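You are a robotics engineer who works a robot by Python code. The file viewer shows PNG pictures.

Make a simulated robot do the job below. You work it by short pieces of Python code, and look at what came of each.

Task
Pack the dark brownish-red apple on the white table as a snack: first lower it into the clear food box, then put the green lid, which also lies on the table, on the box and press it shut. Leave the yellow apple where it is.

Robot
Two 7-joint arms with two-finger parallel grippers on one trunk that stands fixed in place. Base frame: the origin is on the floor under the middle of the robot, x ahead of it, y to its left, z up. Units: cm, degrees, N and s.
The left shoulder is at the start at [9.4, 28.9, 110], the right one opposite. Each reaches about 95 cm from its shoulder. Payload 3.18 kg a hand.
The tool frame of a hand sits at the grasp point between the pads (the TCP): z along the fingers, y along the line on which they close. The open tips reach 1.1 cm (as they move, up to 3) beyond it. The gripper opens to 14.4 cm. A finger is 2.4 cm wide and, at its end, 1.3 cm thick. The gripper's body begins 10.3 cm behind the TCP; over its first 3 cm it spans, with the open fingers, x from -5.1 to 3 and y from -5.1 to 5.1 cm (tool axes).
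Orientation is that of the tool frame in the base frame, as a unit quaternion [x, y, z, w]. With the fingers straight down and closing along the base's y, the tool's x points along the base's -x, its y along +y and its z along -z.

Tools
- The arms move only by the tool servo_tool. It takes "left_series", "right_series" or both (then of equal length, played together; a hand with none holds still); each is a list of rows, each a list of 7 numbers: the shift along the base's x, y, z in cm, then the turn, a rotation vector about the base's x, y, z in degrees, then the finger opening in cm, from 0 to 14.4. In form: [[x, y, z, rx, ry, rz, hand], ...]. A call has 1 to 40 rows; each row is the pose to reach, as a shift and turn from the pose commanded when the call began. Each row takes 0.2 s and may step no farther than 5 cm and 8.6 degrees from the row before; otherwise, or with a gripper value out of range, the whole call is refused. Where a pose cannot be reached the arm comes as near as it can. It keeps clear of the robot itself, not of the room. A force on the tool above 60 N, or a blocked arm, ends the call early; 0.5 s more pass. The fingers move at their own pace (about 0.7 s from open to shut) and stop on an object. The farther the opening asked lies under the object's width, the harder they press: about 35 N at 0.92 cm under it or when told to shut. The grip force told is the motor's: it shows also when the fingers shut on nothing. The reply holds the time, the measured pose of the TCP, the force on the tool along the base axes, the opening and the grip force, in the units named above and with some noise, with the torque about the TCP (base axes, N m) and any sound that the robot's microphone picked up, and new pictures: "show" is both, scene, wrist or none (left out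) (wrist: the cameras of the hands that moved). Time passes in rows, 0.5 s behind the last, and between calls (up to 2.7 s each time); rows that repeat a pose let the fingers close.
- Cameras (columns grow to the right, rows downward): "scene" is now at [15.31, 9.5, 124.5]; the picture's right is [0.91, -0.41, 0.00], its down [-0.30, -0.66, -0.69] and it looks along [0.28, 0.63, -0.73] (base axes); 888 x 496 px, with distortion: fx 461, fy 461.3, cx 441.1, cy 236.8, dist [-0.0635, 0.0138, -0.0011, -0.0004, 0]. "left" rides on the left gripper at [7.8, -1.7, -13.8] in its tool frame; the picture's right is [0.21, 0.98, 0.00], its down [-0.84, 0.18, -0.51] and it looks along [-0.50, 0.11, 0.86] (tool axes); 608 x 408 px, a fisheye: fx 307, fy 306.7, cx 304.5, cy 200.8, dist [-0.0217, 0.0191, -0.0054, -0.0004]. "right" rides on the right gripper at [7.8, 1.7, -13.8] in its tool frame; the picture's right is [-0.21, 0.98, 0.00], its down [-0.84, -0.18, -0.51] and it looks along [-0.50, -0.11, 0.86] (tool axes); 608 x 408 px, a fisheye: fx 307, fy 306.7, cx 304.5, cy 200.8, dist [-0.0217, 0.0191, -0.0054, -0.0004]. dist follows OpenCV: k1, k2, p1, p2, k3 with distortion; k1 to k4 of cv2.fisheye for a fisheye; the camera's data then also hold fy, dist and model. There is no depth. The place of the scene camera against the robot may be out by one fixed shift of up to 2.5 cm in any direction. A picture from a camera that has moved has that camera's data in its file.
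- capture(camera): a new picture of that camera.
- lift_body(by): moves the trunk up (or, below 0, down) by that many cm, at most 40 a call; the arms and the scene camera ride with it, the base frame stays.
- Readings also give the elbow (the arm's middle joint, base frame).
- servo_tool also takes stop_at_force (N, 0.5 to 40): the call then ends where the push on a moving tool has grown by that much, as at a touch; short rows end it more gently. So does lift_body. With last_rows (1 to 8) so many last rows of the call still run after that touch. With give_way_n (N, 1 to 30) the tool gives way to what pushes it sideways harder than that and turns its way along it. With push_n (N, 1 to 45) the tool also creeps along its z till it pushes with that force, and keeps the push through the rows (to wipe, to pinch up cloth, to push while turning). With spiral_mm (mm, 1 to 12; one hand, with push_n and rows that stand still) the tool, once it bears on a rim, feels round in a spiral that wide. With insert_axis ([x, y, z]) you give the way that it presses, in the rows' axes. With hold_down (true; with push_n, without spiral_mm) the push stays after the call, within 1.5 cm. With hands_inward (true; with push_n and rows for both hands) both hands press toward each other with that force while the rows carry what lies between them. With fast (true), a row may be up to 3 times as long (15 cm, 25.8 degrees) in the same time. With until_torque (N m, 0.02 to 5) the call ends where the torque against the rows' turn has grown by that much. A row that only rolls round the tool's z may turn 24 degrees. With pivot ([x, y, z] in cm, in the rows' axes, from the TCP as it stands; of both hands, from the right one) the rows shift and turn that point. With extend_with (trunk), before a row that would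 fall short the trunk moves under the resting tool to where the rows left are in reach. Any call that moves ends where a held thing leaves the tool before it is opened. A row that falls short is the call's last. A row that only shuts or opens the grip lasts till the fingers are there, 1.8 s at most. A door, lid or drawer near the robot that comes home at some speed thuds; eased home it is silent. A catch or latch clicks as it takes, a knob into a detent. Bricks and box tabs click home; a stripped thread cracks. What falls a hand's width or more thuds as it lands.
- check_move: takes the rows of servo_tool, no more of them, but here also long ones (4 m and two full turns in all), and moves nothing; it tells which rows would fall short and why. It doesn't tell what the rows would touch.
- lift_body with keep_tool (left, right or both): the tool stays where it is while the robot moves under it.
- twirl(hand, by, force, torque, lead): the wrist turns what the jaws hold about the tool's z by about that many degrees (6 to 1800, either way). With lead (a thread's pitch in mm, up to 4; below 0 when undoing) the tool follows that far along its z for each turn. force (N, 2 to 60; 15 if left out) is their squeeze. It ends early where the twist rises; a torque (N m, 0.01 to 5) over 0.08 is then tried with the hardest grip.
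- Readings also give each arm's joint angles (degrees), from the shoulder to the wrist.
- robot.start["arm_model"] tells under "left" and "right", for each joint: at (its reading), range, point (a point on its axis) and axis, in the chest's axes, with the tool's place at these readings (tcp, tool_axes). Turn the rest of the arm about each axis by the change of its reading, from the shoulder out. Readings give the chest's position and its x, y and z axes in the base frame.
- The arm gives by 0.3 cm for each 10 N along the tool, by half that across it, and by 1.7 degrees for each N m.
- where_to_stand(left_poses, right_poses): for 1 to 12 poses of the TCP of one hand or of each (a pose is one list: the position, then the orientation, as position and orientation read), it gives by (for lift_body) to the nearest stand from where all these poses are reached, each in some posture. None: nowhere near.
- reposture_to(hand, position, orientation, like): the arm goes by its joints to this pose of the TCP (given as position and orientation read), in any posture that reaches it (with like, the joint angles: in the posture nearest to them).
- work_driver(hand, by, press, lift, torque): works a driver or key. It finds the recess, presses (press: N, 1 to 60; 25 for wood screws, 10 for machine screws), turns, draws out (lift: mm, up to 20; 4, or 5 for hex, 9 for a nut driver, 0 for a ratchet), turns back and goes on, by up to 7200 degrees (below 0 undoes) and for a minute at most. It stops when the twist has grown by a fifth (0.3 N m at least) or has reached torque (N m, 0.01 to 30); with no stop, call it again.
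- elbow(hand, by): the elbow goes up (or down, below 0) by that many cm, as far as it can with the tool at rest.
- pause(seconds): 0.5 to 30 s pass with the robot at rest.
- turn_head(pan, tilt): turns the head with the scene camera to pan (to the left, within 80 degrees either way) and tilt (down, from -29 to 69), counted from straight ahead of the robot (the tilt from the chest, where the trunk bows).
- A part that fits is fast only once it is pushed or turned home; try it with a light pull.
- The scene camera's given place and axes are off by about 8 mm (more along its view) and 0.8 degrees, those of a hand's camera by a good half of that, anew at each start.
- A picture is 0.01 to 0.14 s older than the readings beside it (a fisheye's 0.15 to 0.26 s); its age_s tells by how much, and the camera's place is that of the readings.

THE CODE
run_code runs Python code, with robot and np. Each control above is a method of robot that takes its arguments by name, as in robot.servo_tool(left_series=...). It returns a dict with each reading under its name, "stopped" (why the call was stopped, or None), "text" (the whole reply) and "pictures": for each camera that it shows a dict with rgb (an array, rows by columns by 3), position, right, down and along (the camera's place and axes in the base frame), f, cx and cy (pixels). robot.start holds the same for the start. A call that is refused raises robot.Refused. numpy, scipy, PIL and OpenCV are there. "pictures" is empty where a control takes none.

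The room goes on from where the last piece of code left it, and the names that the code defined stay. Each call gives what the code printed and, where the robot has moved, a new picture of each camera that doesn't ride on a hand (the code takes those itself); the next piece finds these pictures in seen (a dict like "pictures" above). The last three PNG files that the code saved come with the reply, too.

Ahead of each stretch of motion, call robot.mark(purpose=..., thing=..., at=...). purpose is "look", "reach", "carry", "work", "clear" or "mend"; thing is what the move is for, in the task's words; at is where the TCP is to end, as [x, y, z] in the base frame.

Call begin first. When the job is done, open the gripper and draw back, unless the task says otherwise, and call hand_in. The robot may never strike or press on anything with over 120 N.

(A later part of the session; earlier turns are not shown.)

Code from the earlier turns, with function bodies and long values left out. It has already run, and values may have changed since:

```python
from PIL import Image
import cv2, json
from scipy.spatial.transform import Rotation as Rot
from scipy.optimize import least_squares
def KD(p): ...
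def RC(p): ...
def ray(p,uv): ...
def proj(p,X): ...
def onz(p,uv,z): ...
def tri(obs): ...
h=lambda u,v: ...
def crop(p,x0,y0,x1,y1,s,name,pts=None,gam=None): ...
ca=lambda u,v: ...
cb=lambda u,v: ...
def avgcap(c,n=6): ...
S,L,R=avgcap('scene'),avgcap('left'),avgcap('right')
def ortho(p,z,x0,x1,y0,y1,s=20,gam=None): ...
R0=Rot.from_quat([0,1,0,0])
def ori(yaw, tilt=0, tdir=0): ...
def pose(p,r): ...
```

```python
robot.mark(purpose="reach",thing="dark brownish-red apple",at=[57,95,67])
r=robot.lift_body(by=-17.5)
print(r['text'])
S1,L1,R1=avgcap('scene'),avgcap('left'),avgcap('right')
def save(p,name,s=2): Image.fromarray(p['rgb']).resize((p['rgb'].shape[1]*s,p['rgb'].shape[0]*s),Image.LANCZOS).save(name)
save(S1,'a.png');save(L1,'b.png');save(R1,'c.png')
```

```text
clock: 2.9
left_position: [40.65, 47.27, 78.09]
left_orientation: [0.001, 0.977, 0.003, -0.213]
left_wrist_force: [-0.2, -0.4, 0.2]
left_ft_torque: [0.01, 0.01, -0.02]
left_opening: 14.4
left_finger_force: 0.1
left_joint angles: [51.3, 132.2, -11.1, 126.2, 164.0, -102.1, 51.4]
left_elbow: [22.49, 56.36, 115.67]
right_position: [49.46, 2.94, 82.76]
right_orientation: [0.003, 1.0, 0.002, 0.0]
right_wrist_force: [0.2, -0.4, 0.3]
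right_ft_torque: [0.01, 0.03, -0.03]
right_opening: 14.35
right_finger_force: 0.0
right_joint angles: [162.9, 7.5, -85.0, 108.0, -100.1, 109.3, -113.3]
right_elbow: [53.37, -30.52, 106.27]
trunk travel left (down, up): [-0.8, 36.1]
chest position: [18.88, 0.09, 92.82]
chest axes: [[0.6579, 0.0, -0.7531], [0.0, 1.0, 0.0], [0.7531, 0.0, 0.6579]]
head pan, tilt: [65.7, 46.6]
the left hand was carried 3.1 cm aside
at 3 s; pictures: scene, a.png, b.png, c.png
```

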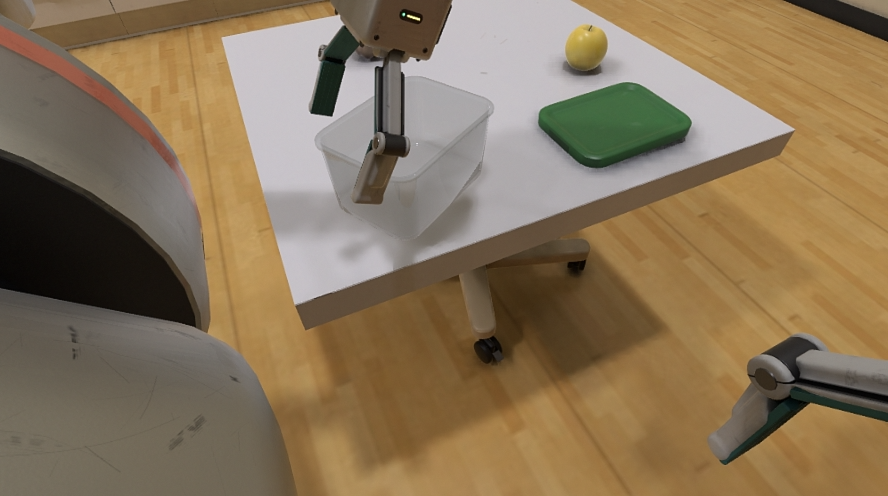

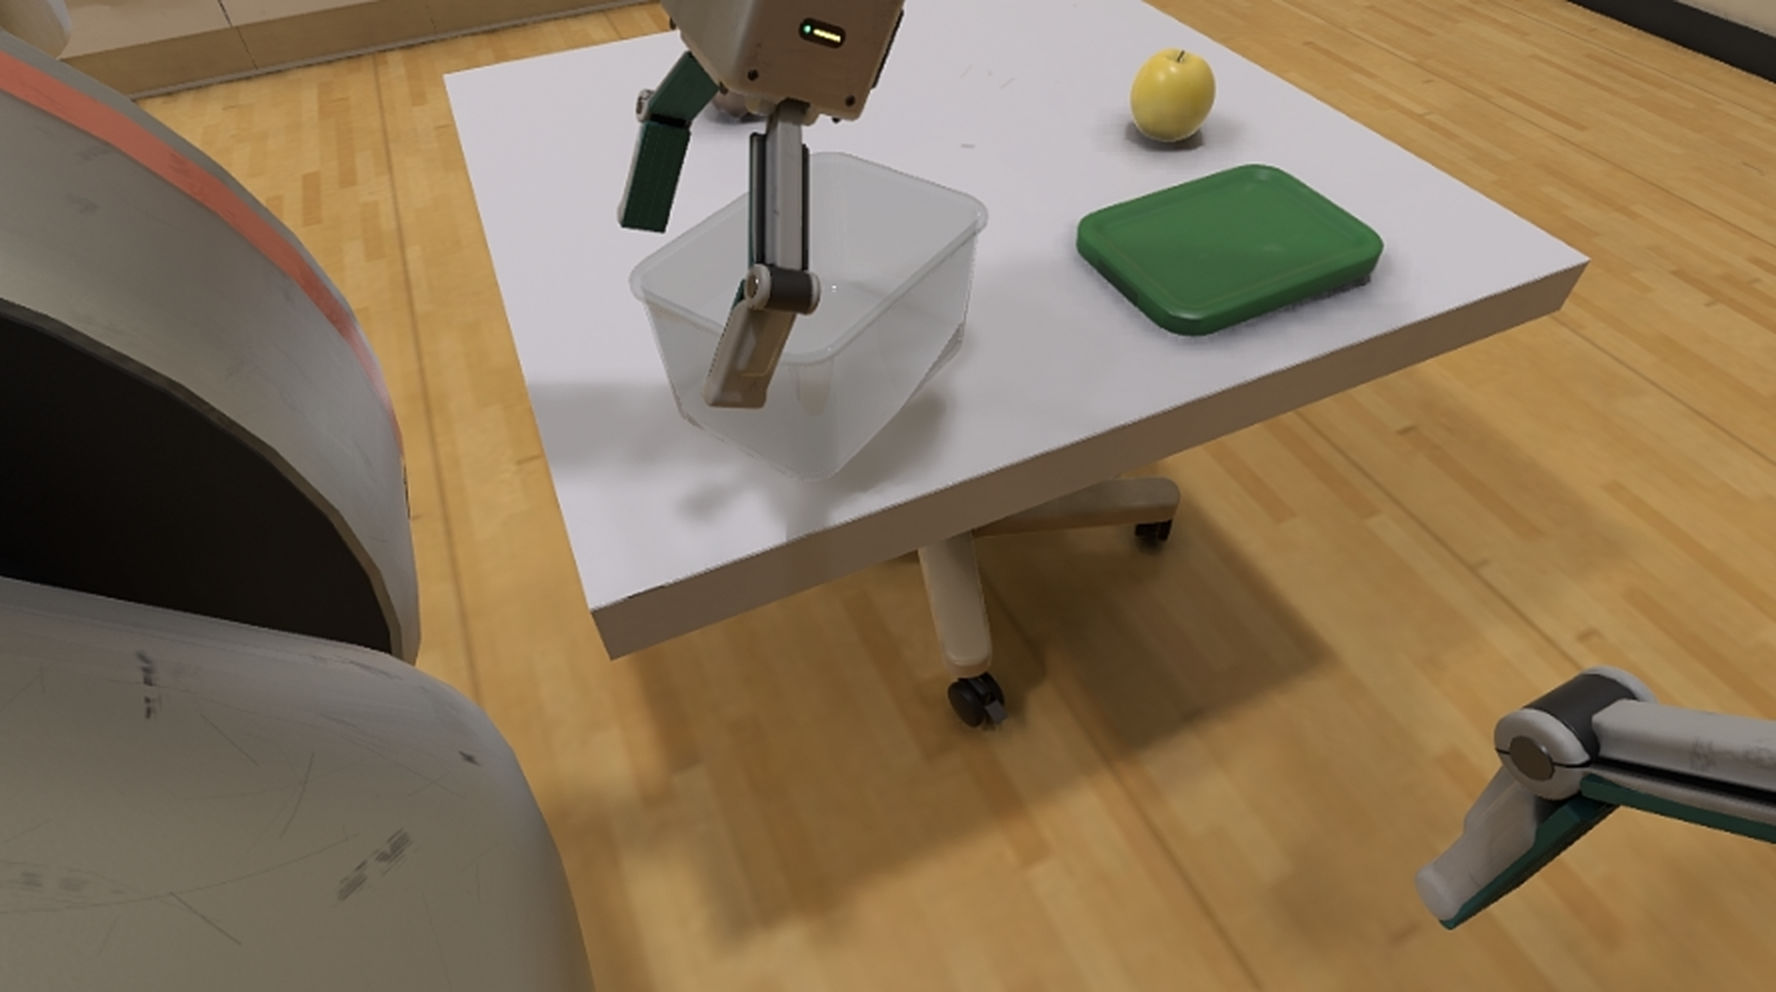

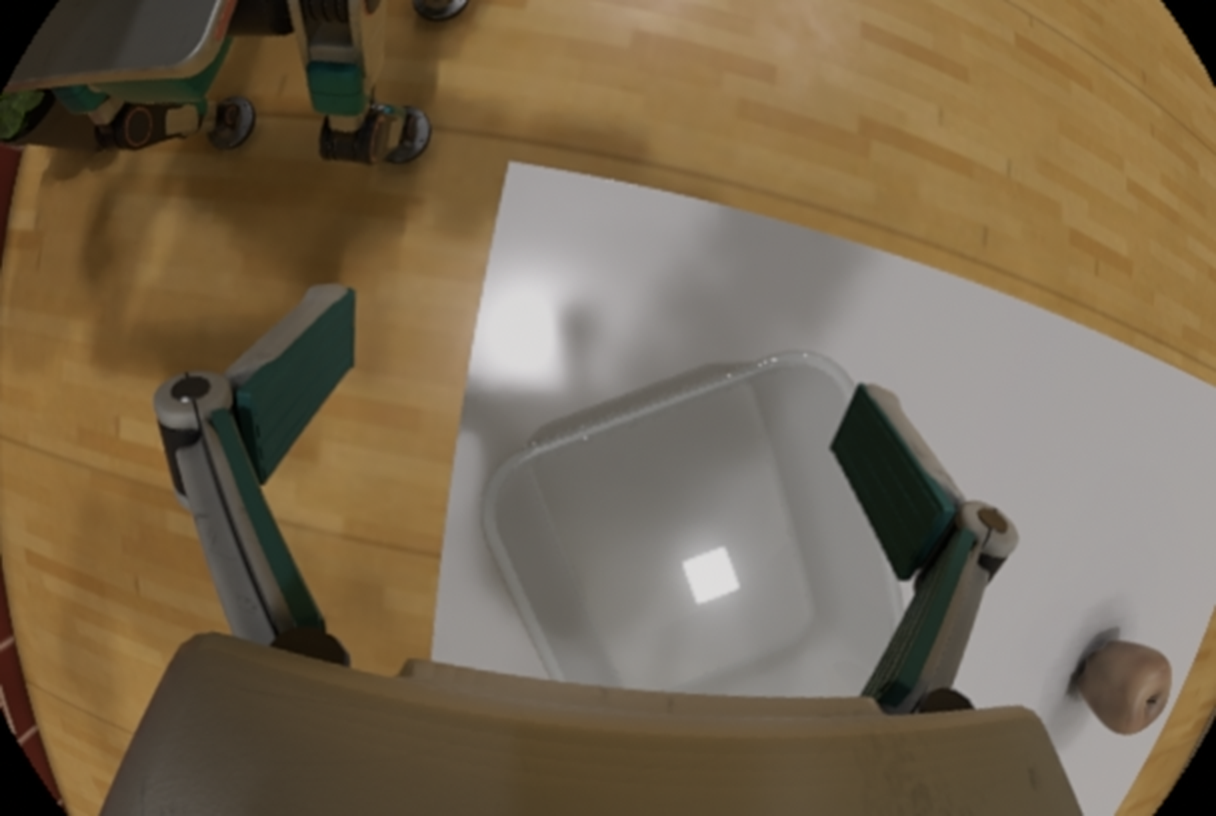

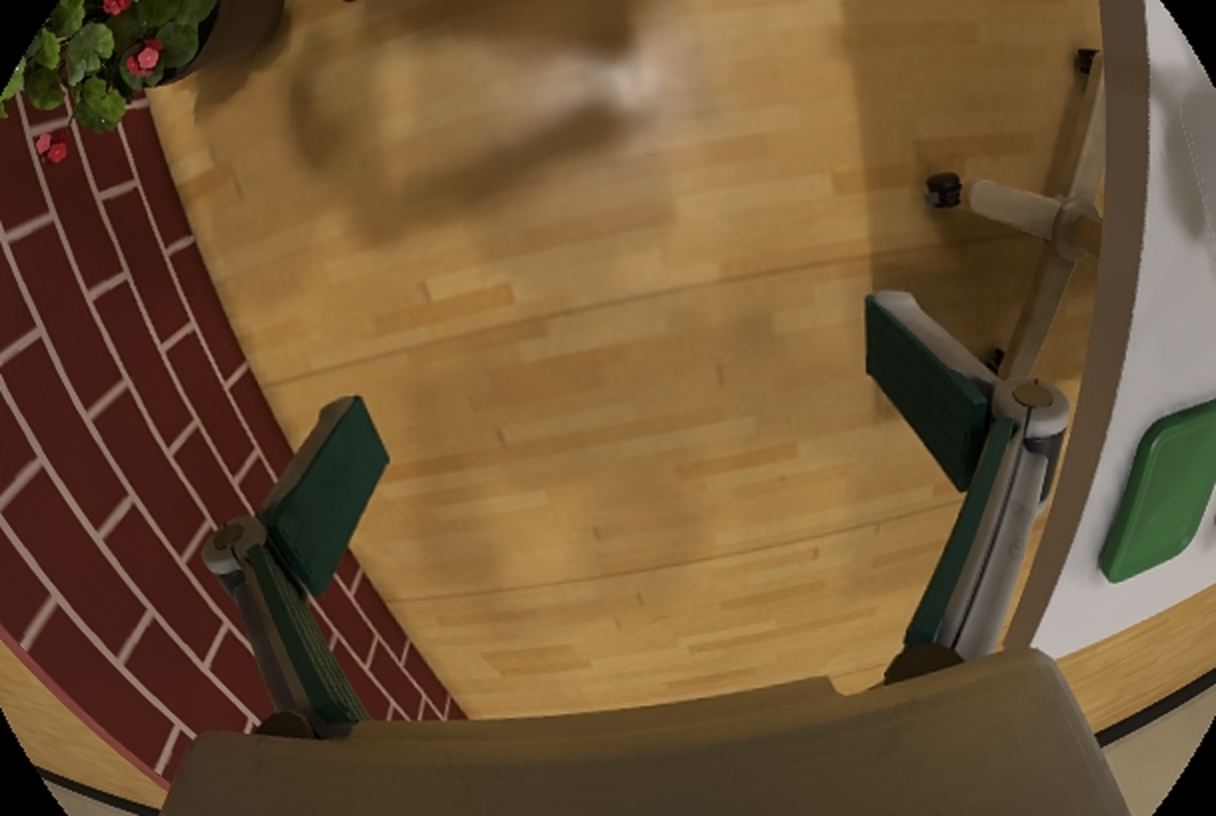

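```python
state=r
views={'S':('scene',S),'L':('left',L),'R':('right',R),'S1':('scene',S1),'L1':('left',L1),'R1':('right',R1)}
CI={'scene':0,'left':6,'right':12}
def corr(cam,p,c):
    i=CI[cam]; q=dict(p); M=RC(p); U,_,Vt=np.linalg.svd(M); M=U@Vt
    q['position']=p['position']+c[i:i+3]@M+(c[18:21] if cam=='scene' else 0)
    M2=Rot.from_rotvec(np.radians(c[i+3:i+6])).as_matrix()@M
    q['right'],q['down'],q['along']=M2
    return q
sig=np.array([.6,.6,.9,.6,.6,.6]+[.35,.35,.5,.35,.35,.35]*2+[1,1,1.])
pts={'c1':{'S':h(643,217),'L':h(1141,287),'S1':h(443,75)},
 'c2':{'S':h(1584,404),'L':h(476,644),'S1':h(1589,261)},
 'c0':{'L':h(560,80),'S1':h(590,610),'L1':h(510,161)},
 'speck':{'S':ca(585,274),'L':cb(618,818),'R':h(1209,309),'S1':h(967,146)},
 'ystem':{'S':ca(926,151),'L':cb(464,1070),'S1':h(1178,62)},
 'rstem':{'S':ca(206,87),'L':cb(990,713),'L1':h(1152,700)},
 'rc':{'S':ca(207,130),'L':cb(965,689),'L1':h(1125,686)},
 'wheel':{'S':h(1072,730),'S1':h(976,699),'R':h(901,173),'R1':h(943,190)}}
names=list(pts)
X0=np.array([tri([(views[v][1],uv) for v,uv in pts[n].items()])[0] for n in names])
def res(x):
    c=x[:21];X=x[22:].reshape(-1,3);o=[c/sig]
    V={k:corr(cam,p,c) for k,(cam,p) in views.items()}
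    for i,n in enumerate(names):
        for v,uv in pts[n].items(): o.append((proj(V[v],X[i])[0]-uv)/(0.5 if i<4 else 1.2))
        if i<4:o.append([(X[i,2]-x[21])/0.05])
    return np.concatenate(o)
s=least_squares(res,np.r_[np.zeros(21),63,X0.ravel()])
print(s.cost,s.x[:22]);print(dict(zip(names,s.x[22:].reshape(-1,3))))
print(np.sqrt(np.diag(np.linalg.inv(s.jac.T@s.jac)))[:22])
cal=s.x[:21];zt=s.x[21]
V={k:corr(cam,p,cal) for k,(cam,p) in views.items()}
Image.fromarray(np.vstack([np.hstack([ortho(V[k],zt+2,68,98,42,66,20) for k in ks]) for ks in (['S','S1'],['L','R1'])])).save('a.png')
crop(S1,530,70,700,180,8,'b.png',gam=(0,200))
crop(R1,530,185,608,305,8,'c.png',gam=(0,170))
```

```text
5.7247673930569665 [ 0.27 -0.22 -0.1   0.01  0.1  -0.53  0.03 -0.26  0.25  0.32 -0.08 -0.26
  0.01 -0.07  0.26 -0.03  0.07  0.04  0.83  0.02  0.5  63.29]
{'c1': array([ 31.36, 116.62,  63.29]), 'c2': array([109.63,  41.35,  63.29]), 'c0': array([31.19, 41.54, 63.29]), 'speck': array([73.31, 77.88, 63.3 ]), 'ystem': array([90.94, 72.34, 70.06]), 'rstem': array([56.95, 93.73, 70.85]), 'rc': array([57.4 , 94.2 , 67.52]), 'wheel': array([67.11, 56.6 ,  3.27])}
[0.52 0.53 0.69 0.17 0.17 0.19 0.32 0.28 0.28 0.23 0.19 0.23 0.33 0.31
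 0.41 0.28 0.25 0.27 0.6  0.63 0.66 0.34]
at 3 s; pictures: a.png, b.png, c.png
```

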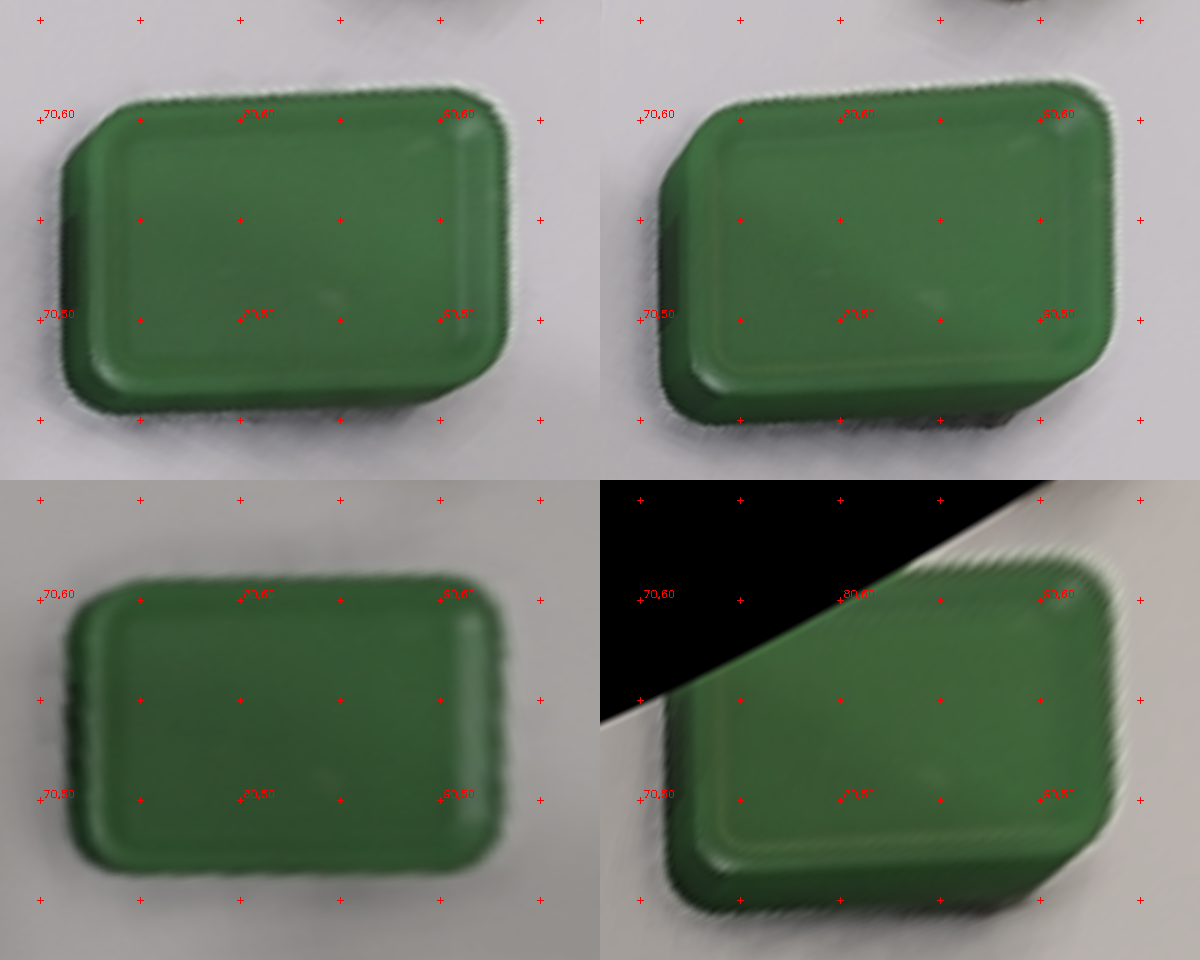

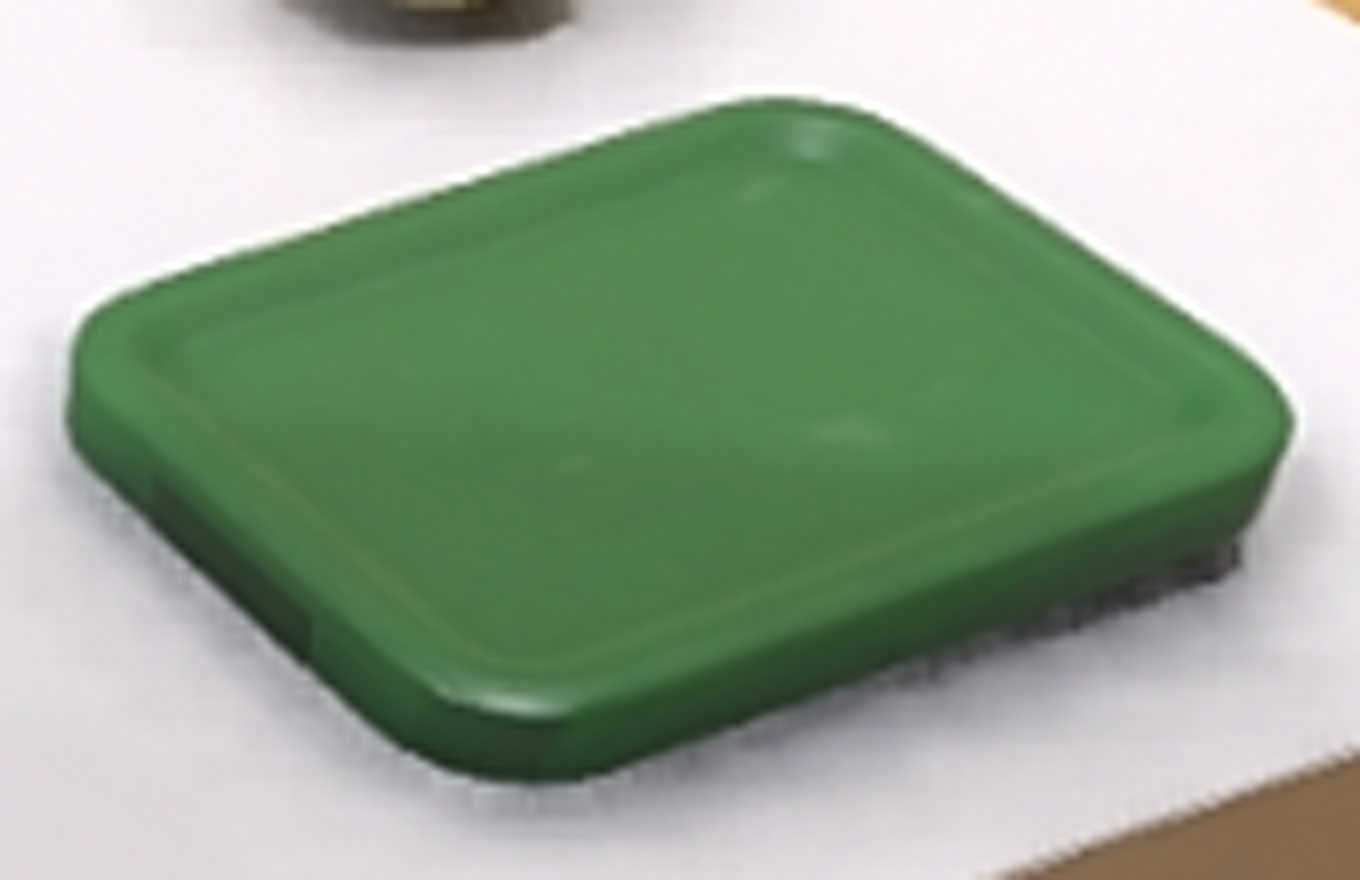

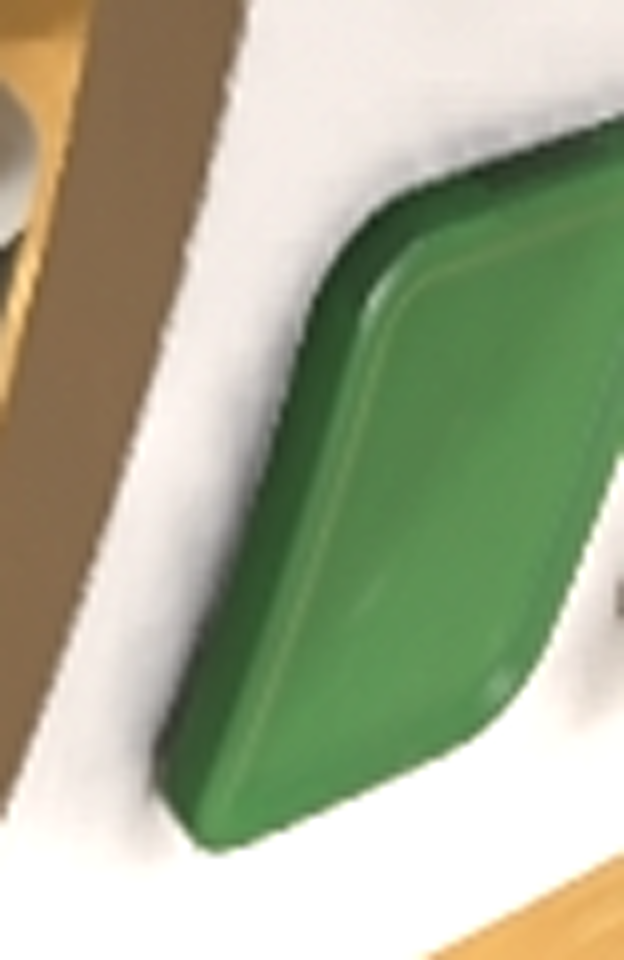

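```python
from scipy import ndimage as ndi
from scipy.spatial import ConvexHull
def green_contour(p,box,up=6,excl=None):
    x0,y0,x1,y1=box
    im=cv2.resize(p['rgb'][y0:y1,x0:x1].astype(np.float32),None,fx=up,fy=up,interpolation=cv2.INTER_CUBIC)
    g=(im[...,1]-0.5*(im[...,0]+im[...,2]))/(im.sum(2)/3+10)
    m=(g>0.2).astype(np.uint8)
    cs,_=cv2.findContours(m,cv2.RETR_EXTERNAL,cv2.CHAIN_APPROX_NONE)
    c=max(cs,key=cv2.contourArea)[:,0].astype(float)
    c=ndi.gaussian_filter1d(c,8,axis=0,mode='wrap')
    t=np.roll(c,-3,0)-np.roll(c,3,0);t/=np.linalg.norm(t,axis=1)[:,None];n=np.c_[t[:,1],-t[:,0]]
    if ((c-c.mean(0))*n).sum()<0:n=-n
    out=[]
    ss=np.arange(-2*up,2*up+1)
    lum=ndi.gaussian_filter(im[...,2]+im[...,0],2)
    for a,b in zip(c[::up*2],n[::up*2]):
        q=a+ss[:,None]*b; v=ndi.map_coordinates(lum,[q[:,1],q[:,0]],order=1,mode='nearest')
        k=np.argmax(np.gradient(v)); e=(q[k]+.5)/up-.5+[x0,y0]
        if x0+2<e[0]<x1-3 and y0+2<e[1]<y1-3 and (excl is None or not excl(e)): out.append(e)
    return np.array(out)
def rrect(a,b,rad,n=8):
    o=[]
    for k,(sx,sy) in enumerate([(1,1),(-1,1),(-1,-1),(1,-1)]):
        t=np.linspace(0,np.pi/2,n)+k*np.pi/2
        o.append(np.c_[sx*(a/2-rad)+rad*np.cos(t),sy*(b/2-rad)+rad*np.sin(t)])
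    return np.vstack(o)
def lidpts(x):
    cx,cy,cz,yaw,rx,ry,a,b,rad,th=x
    lay=[(0,0),(0,th-0.4),(0.12,th-0.12),(0.4,th)]
    Pp=np.vstack([np.c_[rrect(a-2*i,b-2*i,rad-i),np.full(32,z)] for i,z in lay])
    return (Rot.from_euler('z',yaw,degrees=True)*Rot.from_rotvec(np.radians([rx,ry,0]))).apply(Pp)+[cx,cy,cz]
def silres(p,X,uv):
    # angular distance (px) of rays from the convex hull of X
    d=ray(p,uv); Y=X-p['position']; a=Y.mean(0);a/=np.linalg.norm(a)
    e1=np.cross(a,[0.3,0.5,0.1]);e1/=np.linalg.norm(e1);e2=np.cross(a,e1)
    f=lambda Y:np.c_[Y@e1,Y@e2]/(Y@a)[:,None]
    eq=ConvexHull(f(Y)).equations
    return (f(d)@eq[:,:2].T+eq[:,2]).max(1)*p['f']*(d@a)**2
LC={'S':green_contour(S,(585,150,725,250)),'S1':green_contour(S1,(530,70,700,180)),'L':green_contour(L,(250,225,340,312)),
 'R1':green_contour(R1,(540,185,608,305)),'R':green_contour(R,(515,150,580,250),excl=lambda e:e[0]<539 and e[1]>186)}
def res2(x):
    c=x[:21];o=[res(x[:-10])];X=lidpts(x[-10:])
    for k,uv in LC.items(): o.append(silres(corr(*views[k],c),X,uv)/0.8)
    return np.concatenate(o)
s2=least_squares(res2,np.r_[s.x,82.7,53.8,63.4,1,0,0,20.8,14.7,2.5,1.7],loss='soft_l1')
print(s2.cost,s2.x[:22],s2.x[-10:]);print(np.sqrt(np.diag(np.linalg.inv(s2.jac.T@s2.jac)))[-10:])
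for k,uv in LC.items(): print(k,len(uv),np.std(silres(corr(*views[k],s2.x[:21]),lidpts(s2.x[-10:]),uv)))
crop(S1,530,70,700,180,8,'b.png',pts=LC['S1'])
crop(L,250,225,340,312,10,'a.png',pts=LC['L'])
```

```text
34.95980735163877 [ 0.25 -0.28 -0.13  0.05  0.06 -0.56 -0.01 -0.16  0.17  0.55 -0.05 -0.31
 -0.01 -0.2   0.16  0.57 -0.02  0.12  1.09  0.1   0.74 63.63] [82.84 53.68 64.21  0.   -0.4  -2.44 19.86 14.84  2.95  1.94]
[0.36 0.34 0.3  0.34 0.37 0.29 0.15 0.07 0.1  0.1 ]
S 129 0.14564188635184935
S1 170 0.2553184453541029
L 108 0.15869219471922813
R1 86 0.4860569453031435
R 68 0.21196074870397552
at 3 s; pictures: b.png, a.png
```

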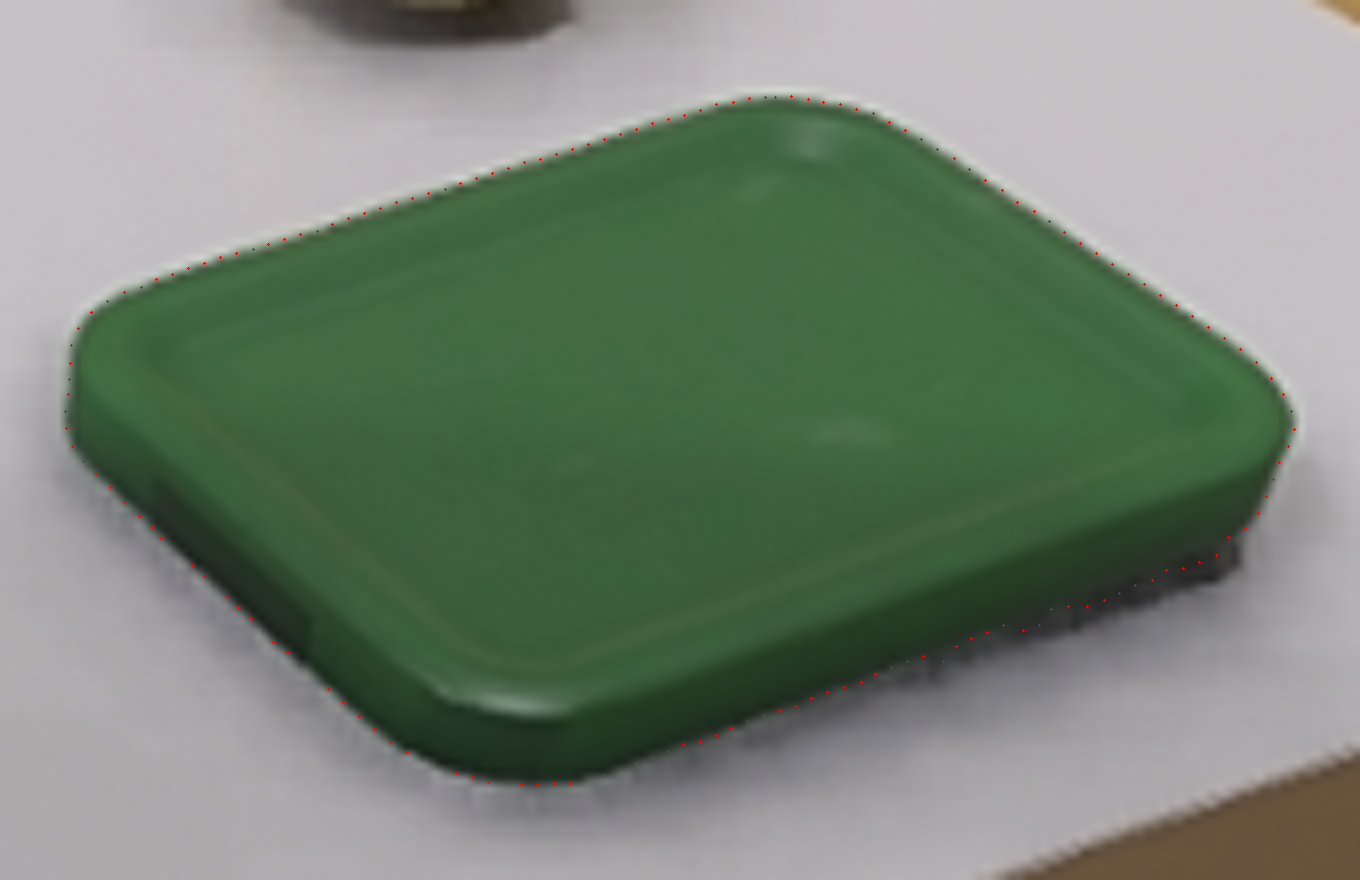

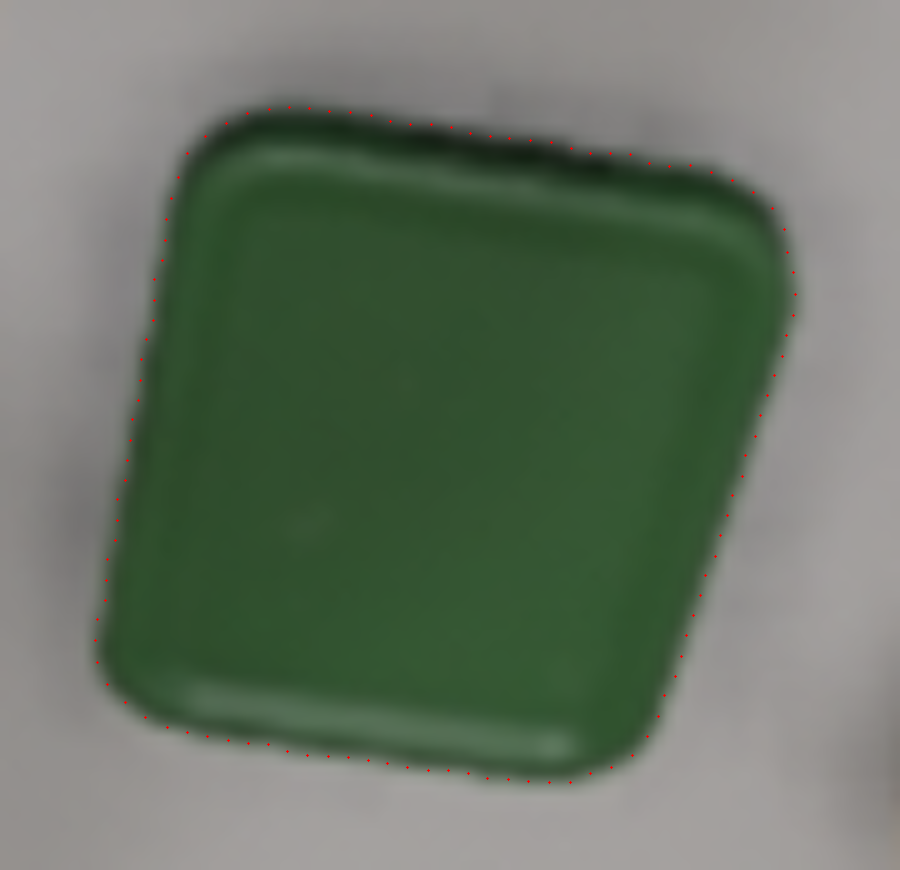

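```python
cal=s2.x[:21];zt=s2.x[21]
V={k:corr(cam,p,cal) for k,(cam,p) in views.items()}
print(dict(zip(names,s2.x[22:-10].reshape(-1,3))))
Image.fromarray(np.vstack([np.hstack([ortho(V[k],73.5,29,59,41,69,22,(100,210)) for k in ks]) for ks in (['S','S1'],['L','L1'])])).save('a.png')
crop(S1,305,65,505,250,6,'b.png',gam=(100,210))
crop(L1,520,300,600,380,8,'c.png')
ac=s2.x[22:-10].reshape(-1,3)[6]
for k,a,b in [('S',ca(142,122),ca(272,122))]:
    print(np.linalg.norm(ray(V[k],a)-ray(V[k],b))*np.linalg.norm(ac-V[k]['position']))
for name,p,yaw,td in [('apple',[57.4,94.2,68],60,60),('apple',[57.4,94.2,68],0,60),('lid',[82.8,53.7,65],0,0),('lid',[90,53.7,65],0,0)]:
    print(name,p,yaw,td,[(t,robot.where_to_stand(left_poses=[pose(p,ori(yaw,t,td))])['by']) for t in [0,10,15,20,25,30,35]])
for p in [[80,38,65],[70,38,65],[55,38,65],[70,45,65],[47,48,74],[52,52,74],[38,46,74]]:
    print(p,[(t,y,robot.where_to_stand(right_poses=[pose(p,ori(y,t,y))])['by']) for t in [60,85] for y in [60,90,120]])
```

```text
{'c1': array([ 31.69, 116.47,  63.63]), 'c2': array([109.83,  41.32,  63.63]), 'c0': array([31.47, 41.58, 63.63]), 'speck': array([73.54, 77.81, 63.64]), 'ystem': array([91.2 , 72.31, 70.37]), 'rstem': array([57.3 , 93.88, 70.97]), 'rc': array([57.75, 94.35, 67.63]), 'wheel': array([68.24, 57.47,  1.57])}
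7.538257298886881
apple [57.4, 94.2, 68] 60 60 [(0, None), (10, None), (15, None), (20, 0.0), (25, 0.0), (30, 0.0), (35, 0.0)]
apple [57.4, 94.2, 68] 0 60 [(0, None), (10, None), (15, None), (20, 0.0), (25, 0.0), (30, 0.0), (35, 0.0)]
lid [82.8, 53.7, 65] 0 0 [(0, None), (10, 0.0), (15, 0.0), (20, 0.0), (25, 0.0), (30, 0.0), (35, 0.0)]
lid [90, 53.7, 65] 0 0 [(0, None), (10, None), (15, None), (20, 0.0), (25, 0.0), (30, 0.0), (35, 0.0)]
[80, 38, 65] [(60, 60, None), (60, 90, None), (60, 120, None), (85, 60, None), (85, 90, None), (85, 120, None)]
[70, 38, 65] [(60, 60, None), (60, 90, None), (60, 120, None), (85, 60, None), (85, 90, None), (85, 120, None)]
[55, 38, 65] [(60, 60, None), (60, 90, 0.0), (60, 120, None), (85, 60, None), (85, 90, 0.0), (85, 120, None)]
[70, 45, 65] [(60, 60, None), (60, 90, None), (60, 120, None), (85, 60, None), (85, 90, None), (85, 120, None)]
[47, 48, 74] [(60, 60, None), (60, 90, None), (60, 120, None), (85, 60, None), (85, 90, None), (85, 120, None)]
[52, 52, 74] [(60, 60, None), (60, 90, None), (60, 120, None), (85, 60, None), (85, 90, None), (85, 120, None)]
[38, 46, 74] [(60, 60, None), (60, 90, None), (60, 120, None), (85, 60, None), (85, 90, None), (85, 120, None)]
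at 3 s; pictures: scene, a.png, b.png, c.png
```

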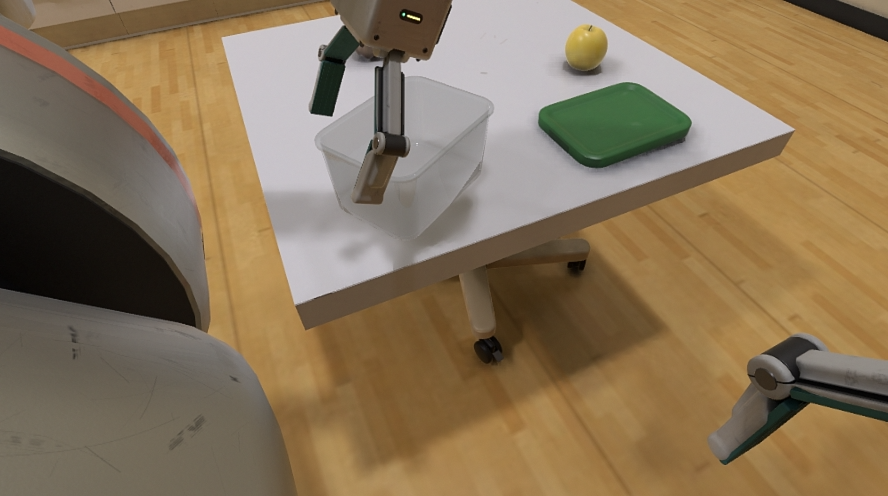

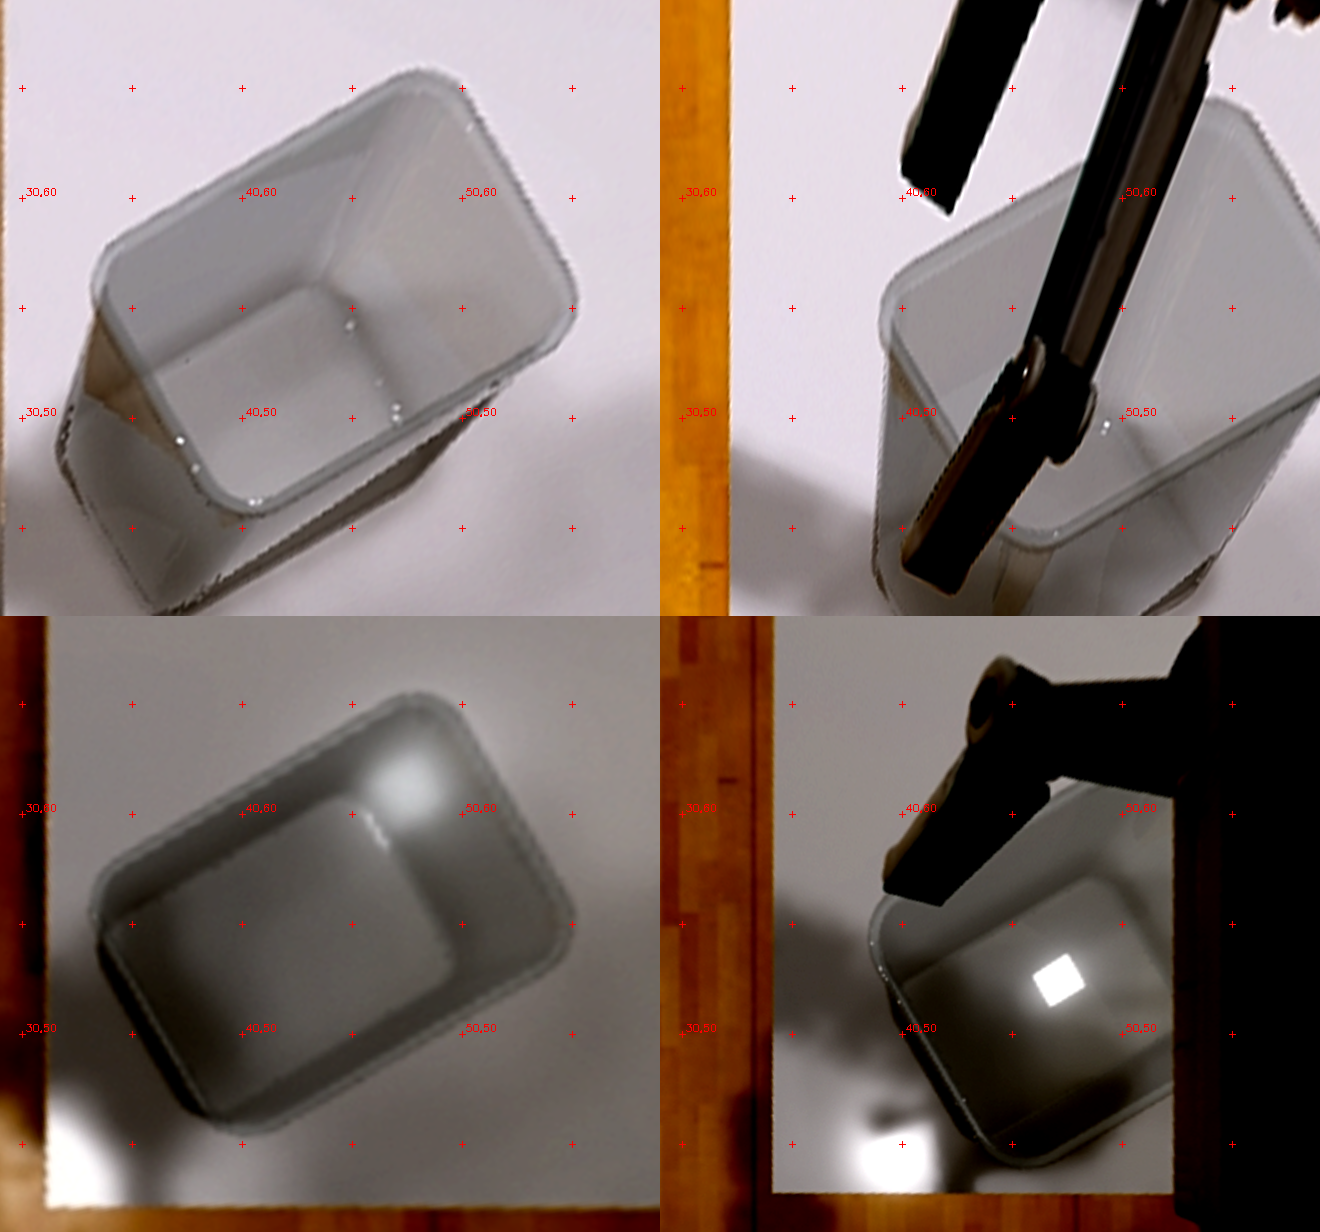

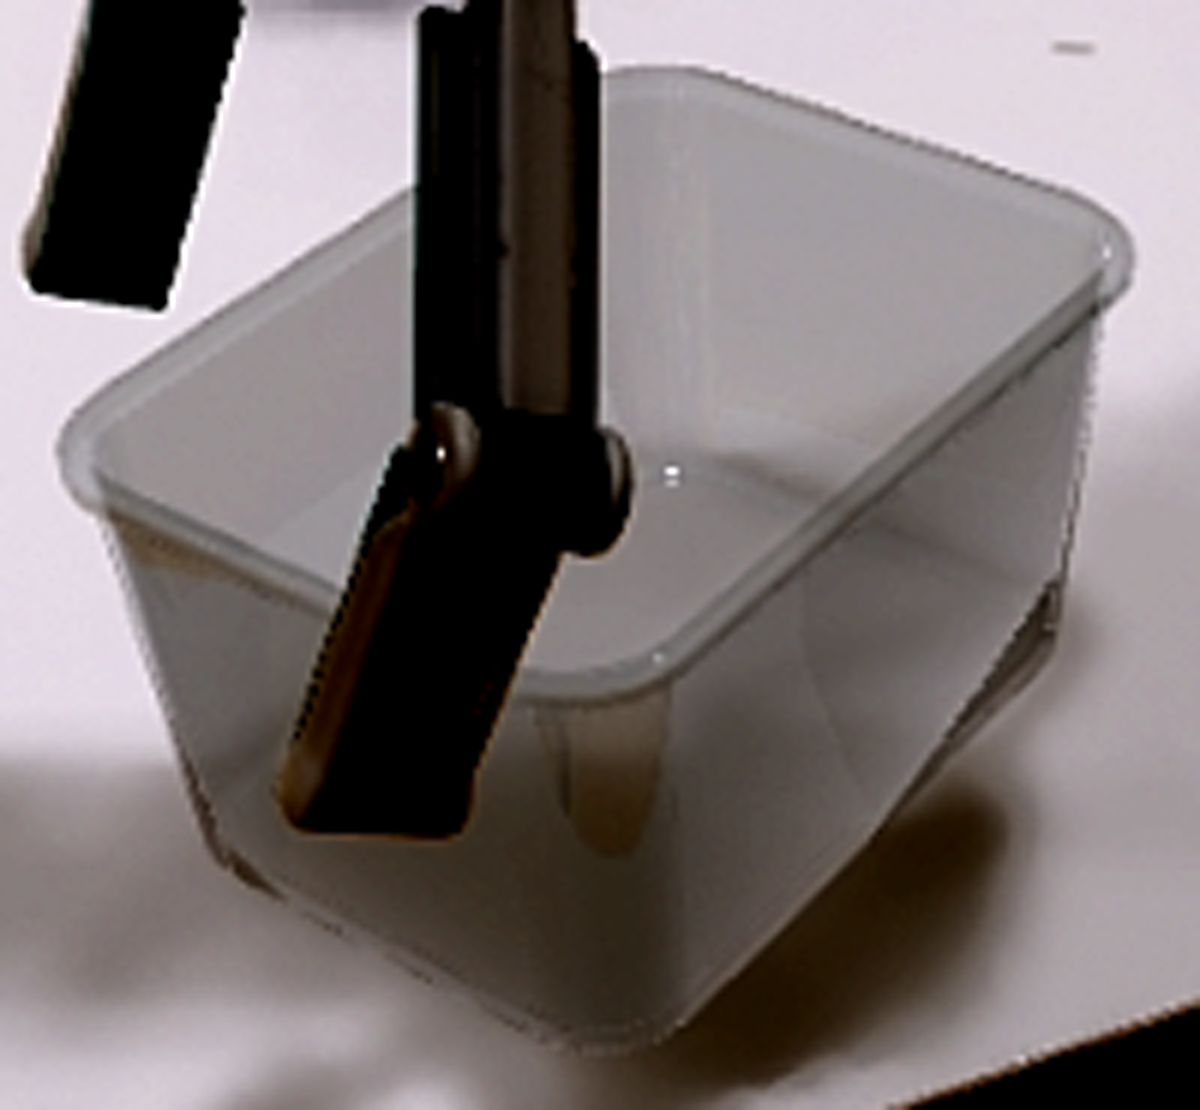

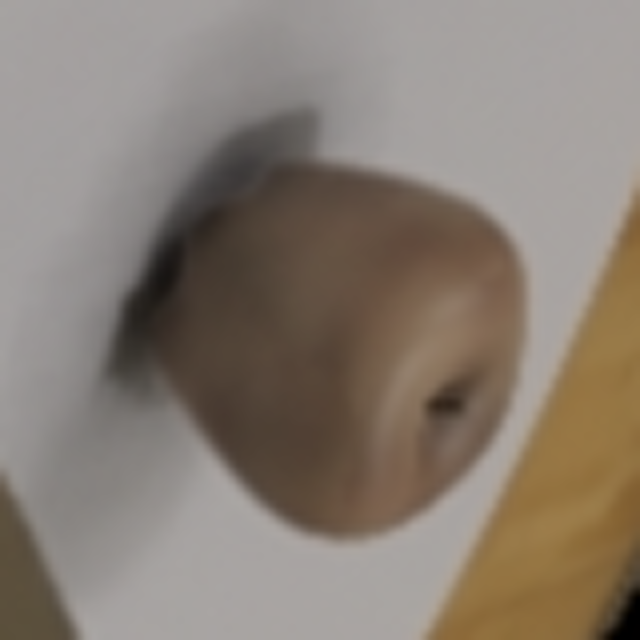

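```python
def rr_dense(a,b,rad,step=0.5):
    P_=rrect(a,b,rad,12);P_=np.vstack([P_,P_[:1]])
    d=np.r_[0,np.cumsum(np.linalg.norm(np.diff(P_,axis=0),axis=1))];t=np.arange(0,d[-1],step)
    Q=np.c_[np.interp(t,d,P_[:,0]),np.interp(t,d,P_[:,1])]
    T=np.roll(Q,-1,0)-np.roll(Q,1,0);T/=np.linalg.norm(T,axis=1)[:,None]
    return Q,np.c_[T[:,1],-T[:,0]]
def rz(y): c,s_=np.cos(np.radians(y)),np.sin(np.radians(y));return np.array([[c,-s_],[s_,c]])
def rim_edges(p,b,w=0.5,thr=2.0,dark=100):
    cx,cy,z,yaw,a,bb,rad=b
    Q,N=rr_dense(a,bb,rad);Q=Q@rz(yaw).T+[cx,cy];N=N@rz(yaw).T
    g=ndi.gaussian_filter(p['rgb'].astype(float).mean(2),0.5);out=[]
    ss=np.linspace(-w,w,41)
    for q,n in zip(Q,N):
        t=np.array([-n[1],n[0]]);vs=[]
        for o in(-.2,-.1,.1,.2,0):
            uv=proj(p,np.c_[q+o*t+ss[:,None]*n,np.full(41,z)]);vs.append(ndi.map_coordinates(g,[uv[:,1],uv[:,0]],order=3))
        v=np.mean(vs,0)
        if v.min()<dark: continue
        gr=np.gradient(v)/np.linalg.norm(uv[1]-uv[0]);k=np.argmax(gr)
        if 1<k<39 and gr[k]>thr: out.append(uv[k])
    return np.array(out)
def boxpts(b,th=0.3):
    cx,cy,z,yaw,a,bb,rad=b
    Q=rrect(a,bb,rad)@rz(yaw).T+[cx,cy]
    return np.vstack([np.c_[Q,np.full(32,z)],np.c_[Q,np.full(32,z-th)]])
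b0=[44.2,55.6,73.5,29.5,19.2,14.2,2.7];b1=[49.8,54.2,73.5,29.5,19.2,14.2,2.7]
BC={k:rim_edges(V[k],b0 if len(k)==1 else b1) for k in['S','L','S1','L1']}
n2=len(s2.x)
def res3(x):
    c=x[:21];o=[res2(x[:n2])];b=x[n2:n2+7].copy();bb=b.copy();bb[[0,1,3]]=x[n2+7:n2+10]
    for k,uv in BC.items(): o.append(silres(corr(*views[k],c),boxpts(b if len(k)==1 else bb),uv)/0.8)
    return np.concatenate(o)
s3=least_squares(res3,np.r_[s2.x,b0,49.8,54.2,29.5],loss='cauchy')
print(s3.cost,s3.x[:22],s3.x[n2-10:n2],s3.x[n2:]);print(dict(zip(names,s3.x[22:n2-10].reshape(-1,3))))
crop(S1,305,65,505,250,5,'b.png',gam=(100,210),pts=BC['S1']);crop(L1,230,160,470,360,4,'a.png',gam=(70,190),pts=BC['L1']);crop(L,280,60,410,205,6,'c.png',gam=(100,210),pts=BC['L'])
```

```text
93.26080660408454 [ 0.15 -0.22 -0.05 -0.02 -0.04 -0.77 -0.07  0.07  0.38  0.35 -0.11 -0.71
  0.   -0.34  0.43  0.5   0.02 -0.05  1.19  0.16  0.52 63.44] [82.91 53.59 64.   -0.29 -0.35 -2.57 19.8  14.85  2.94  1.9 ] [44.23 55.57 73.47 29.91 19.44 14.33  2.69 50.07 54.17 29.95]
{'c1': array([ 32.11, 116.79,  63.44]), 'c2': array([109.68,  41.1 ,  63.44]), 'c0': array([31.58, 41.69, 63.44]), 'speck': array([73.74, 77.76, 63.45]), 'ystem': array([91.31, 72.12, 70.18]), 'rstem': array([58.  , 94.53, 70.38]), 'rc': array([58.46, 95.02, 66.98]), 'wheel': array([68.36, 57.58,  1.29])}
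at 3 s; pictures: b.png, a.png, c.png
```

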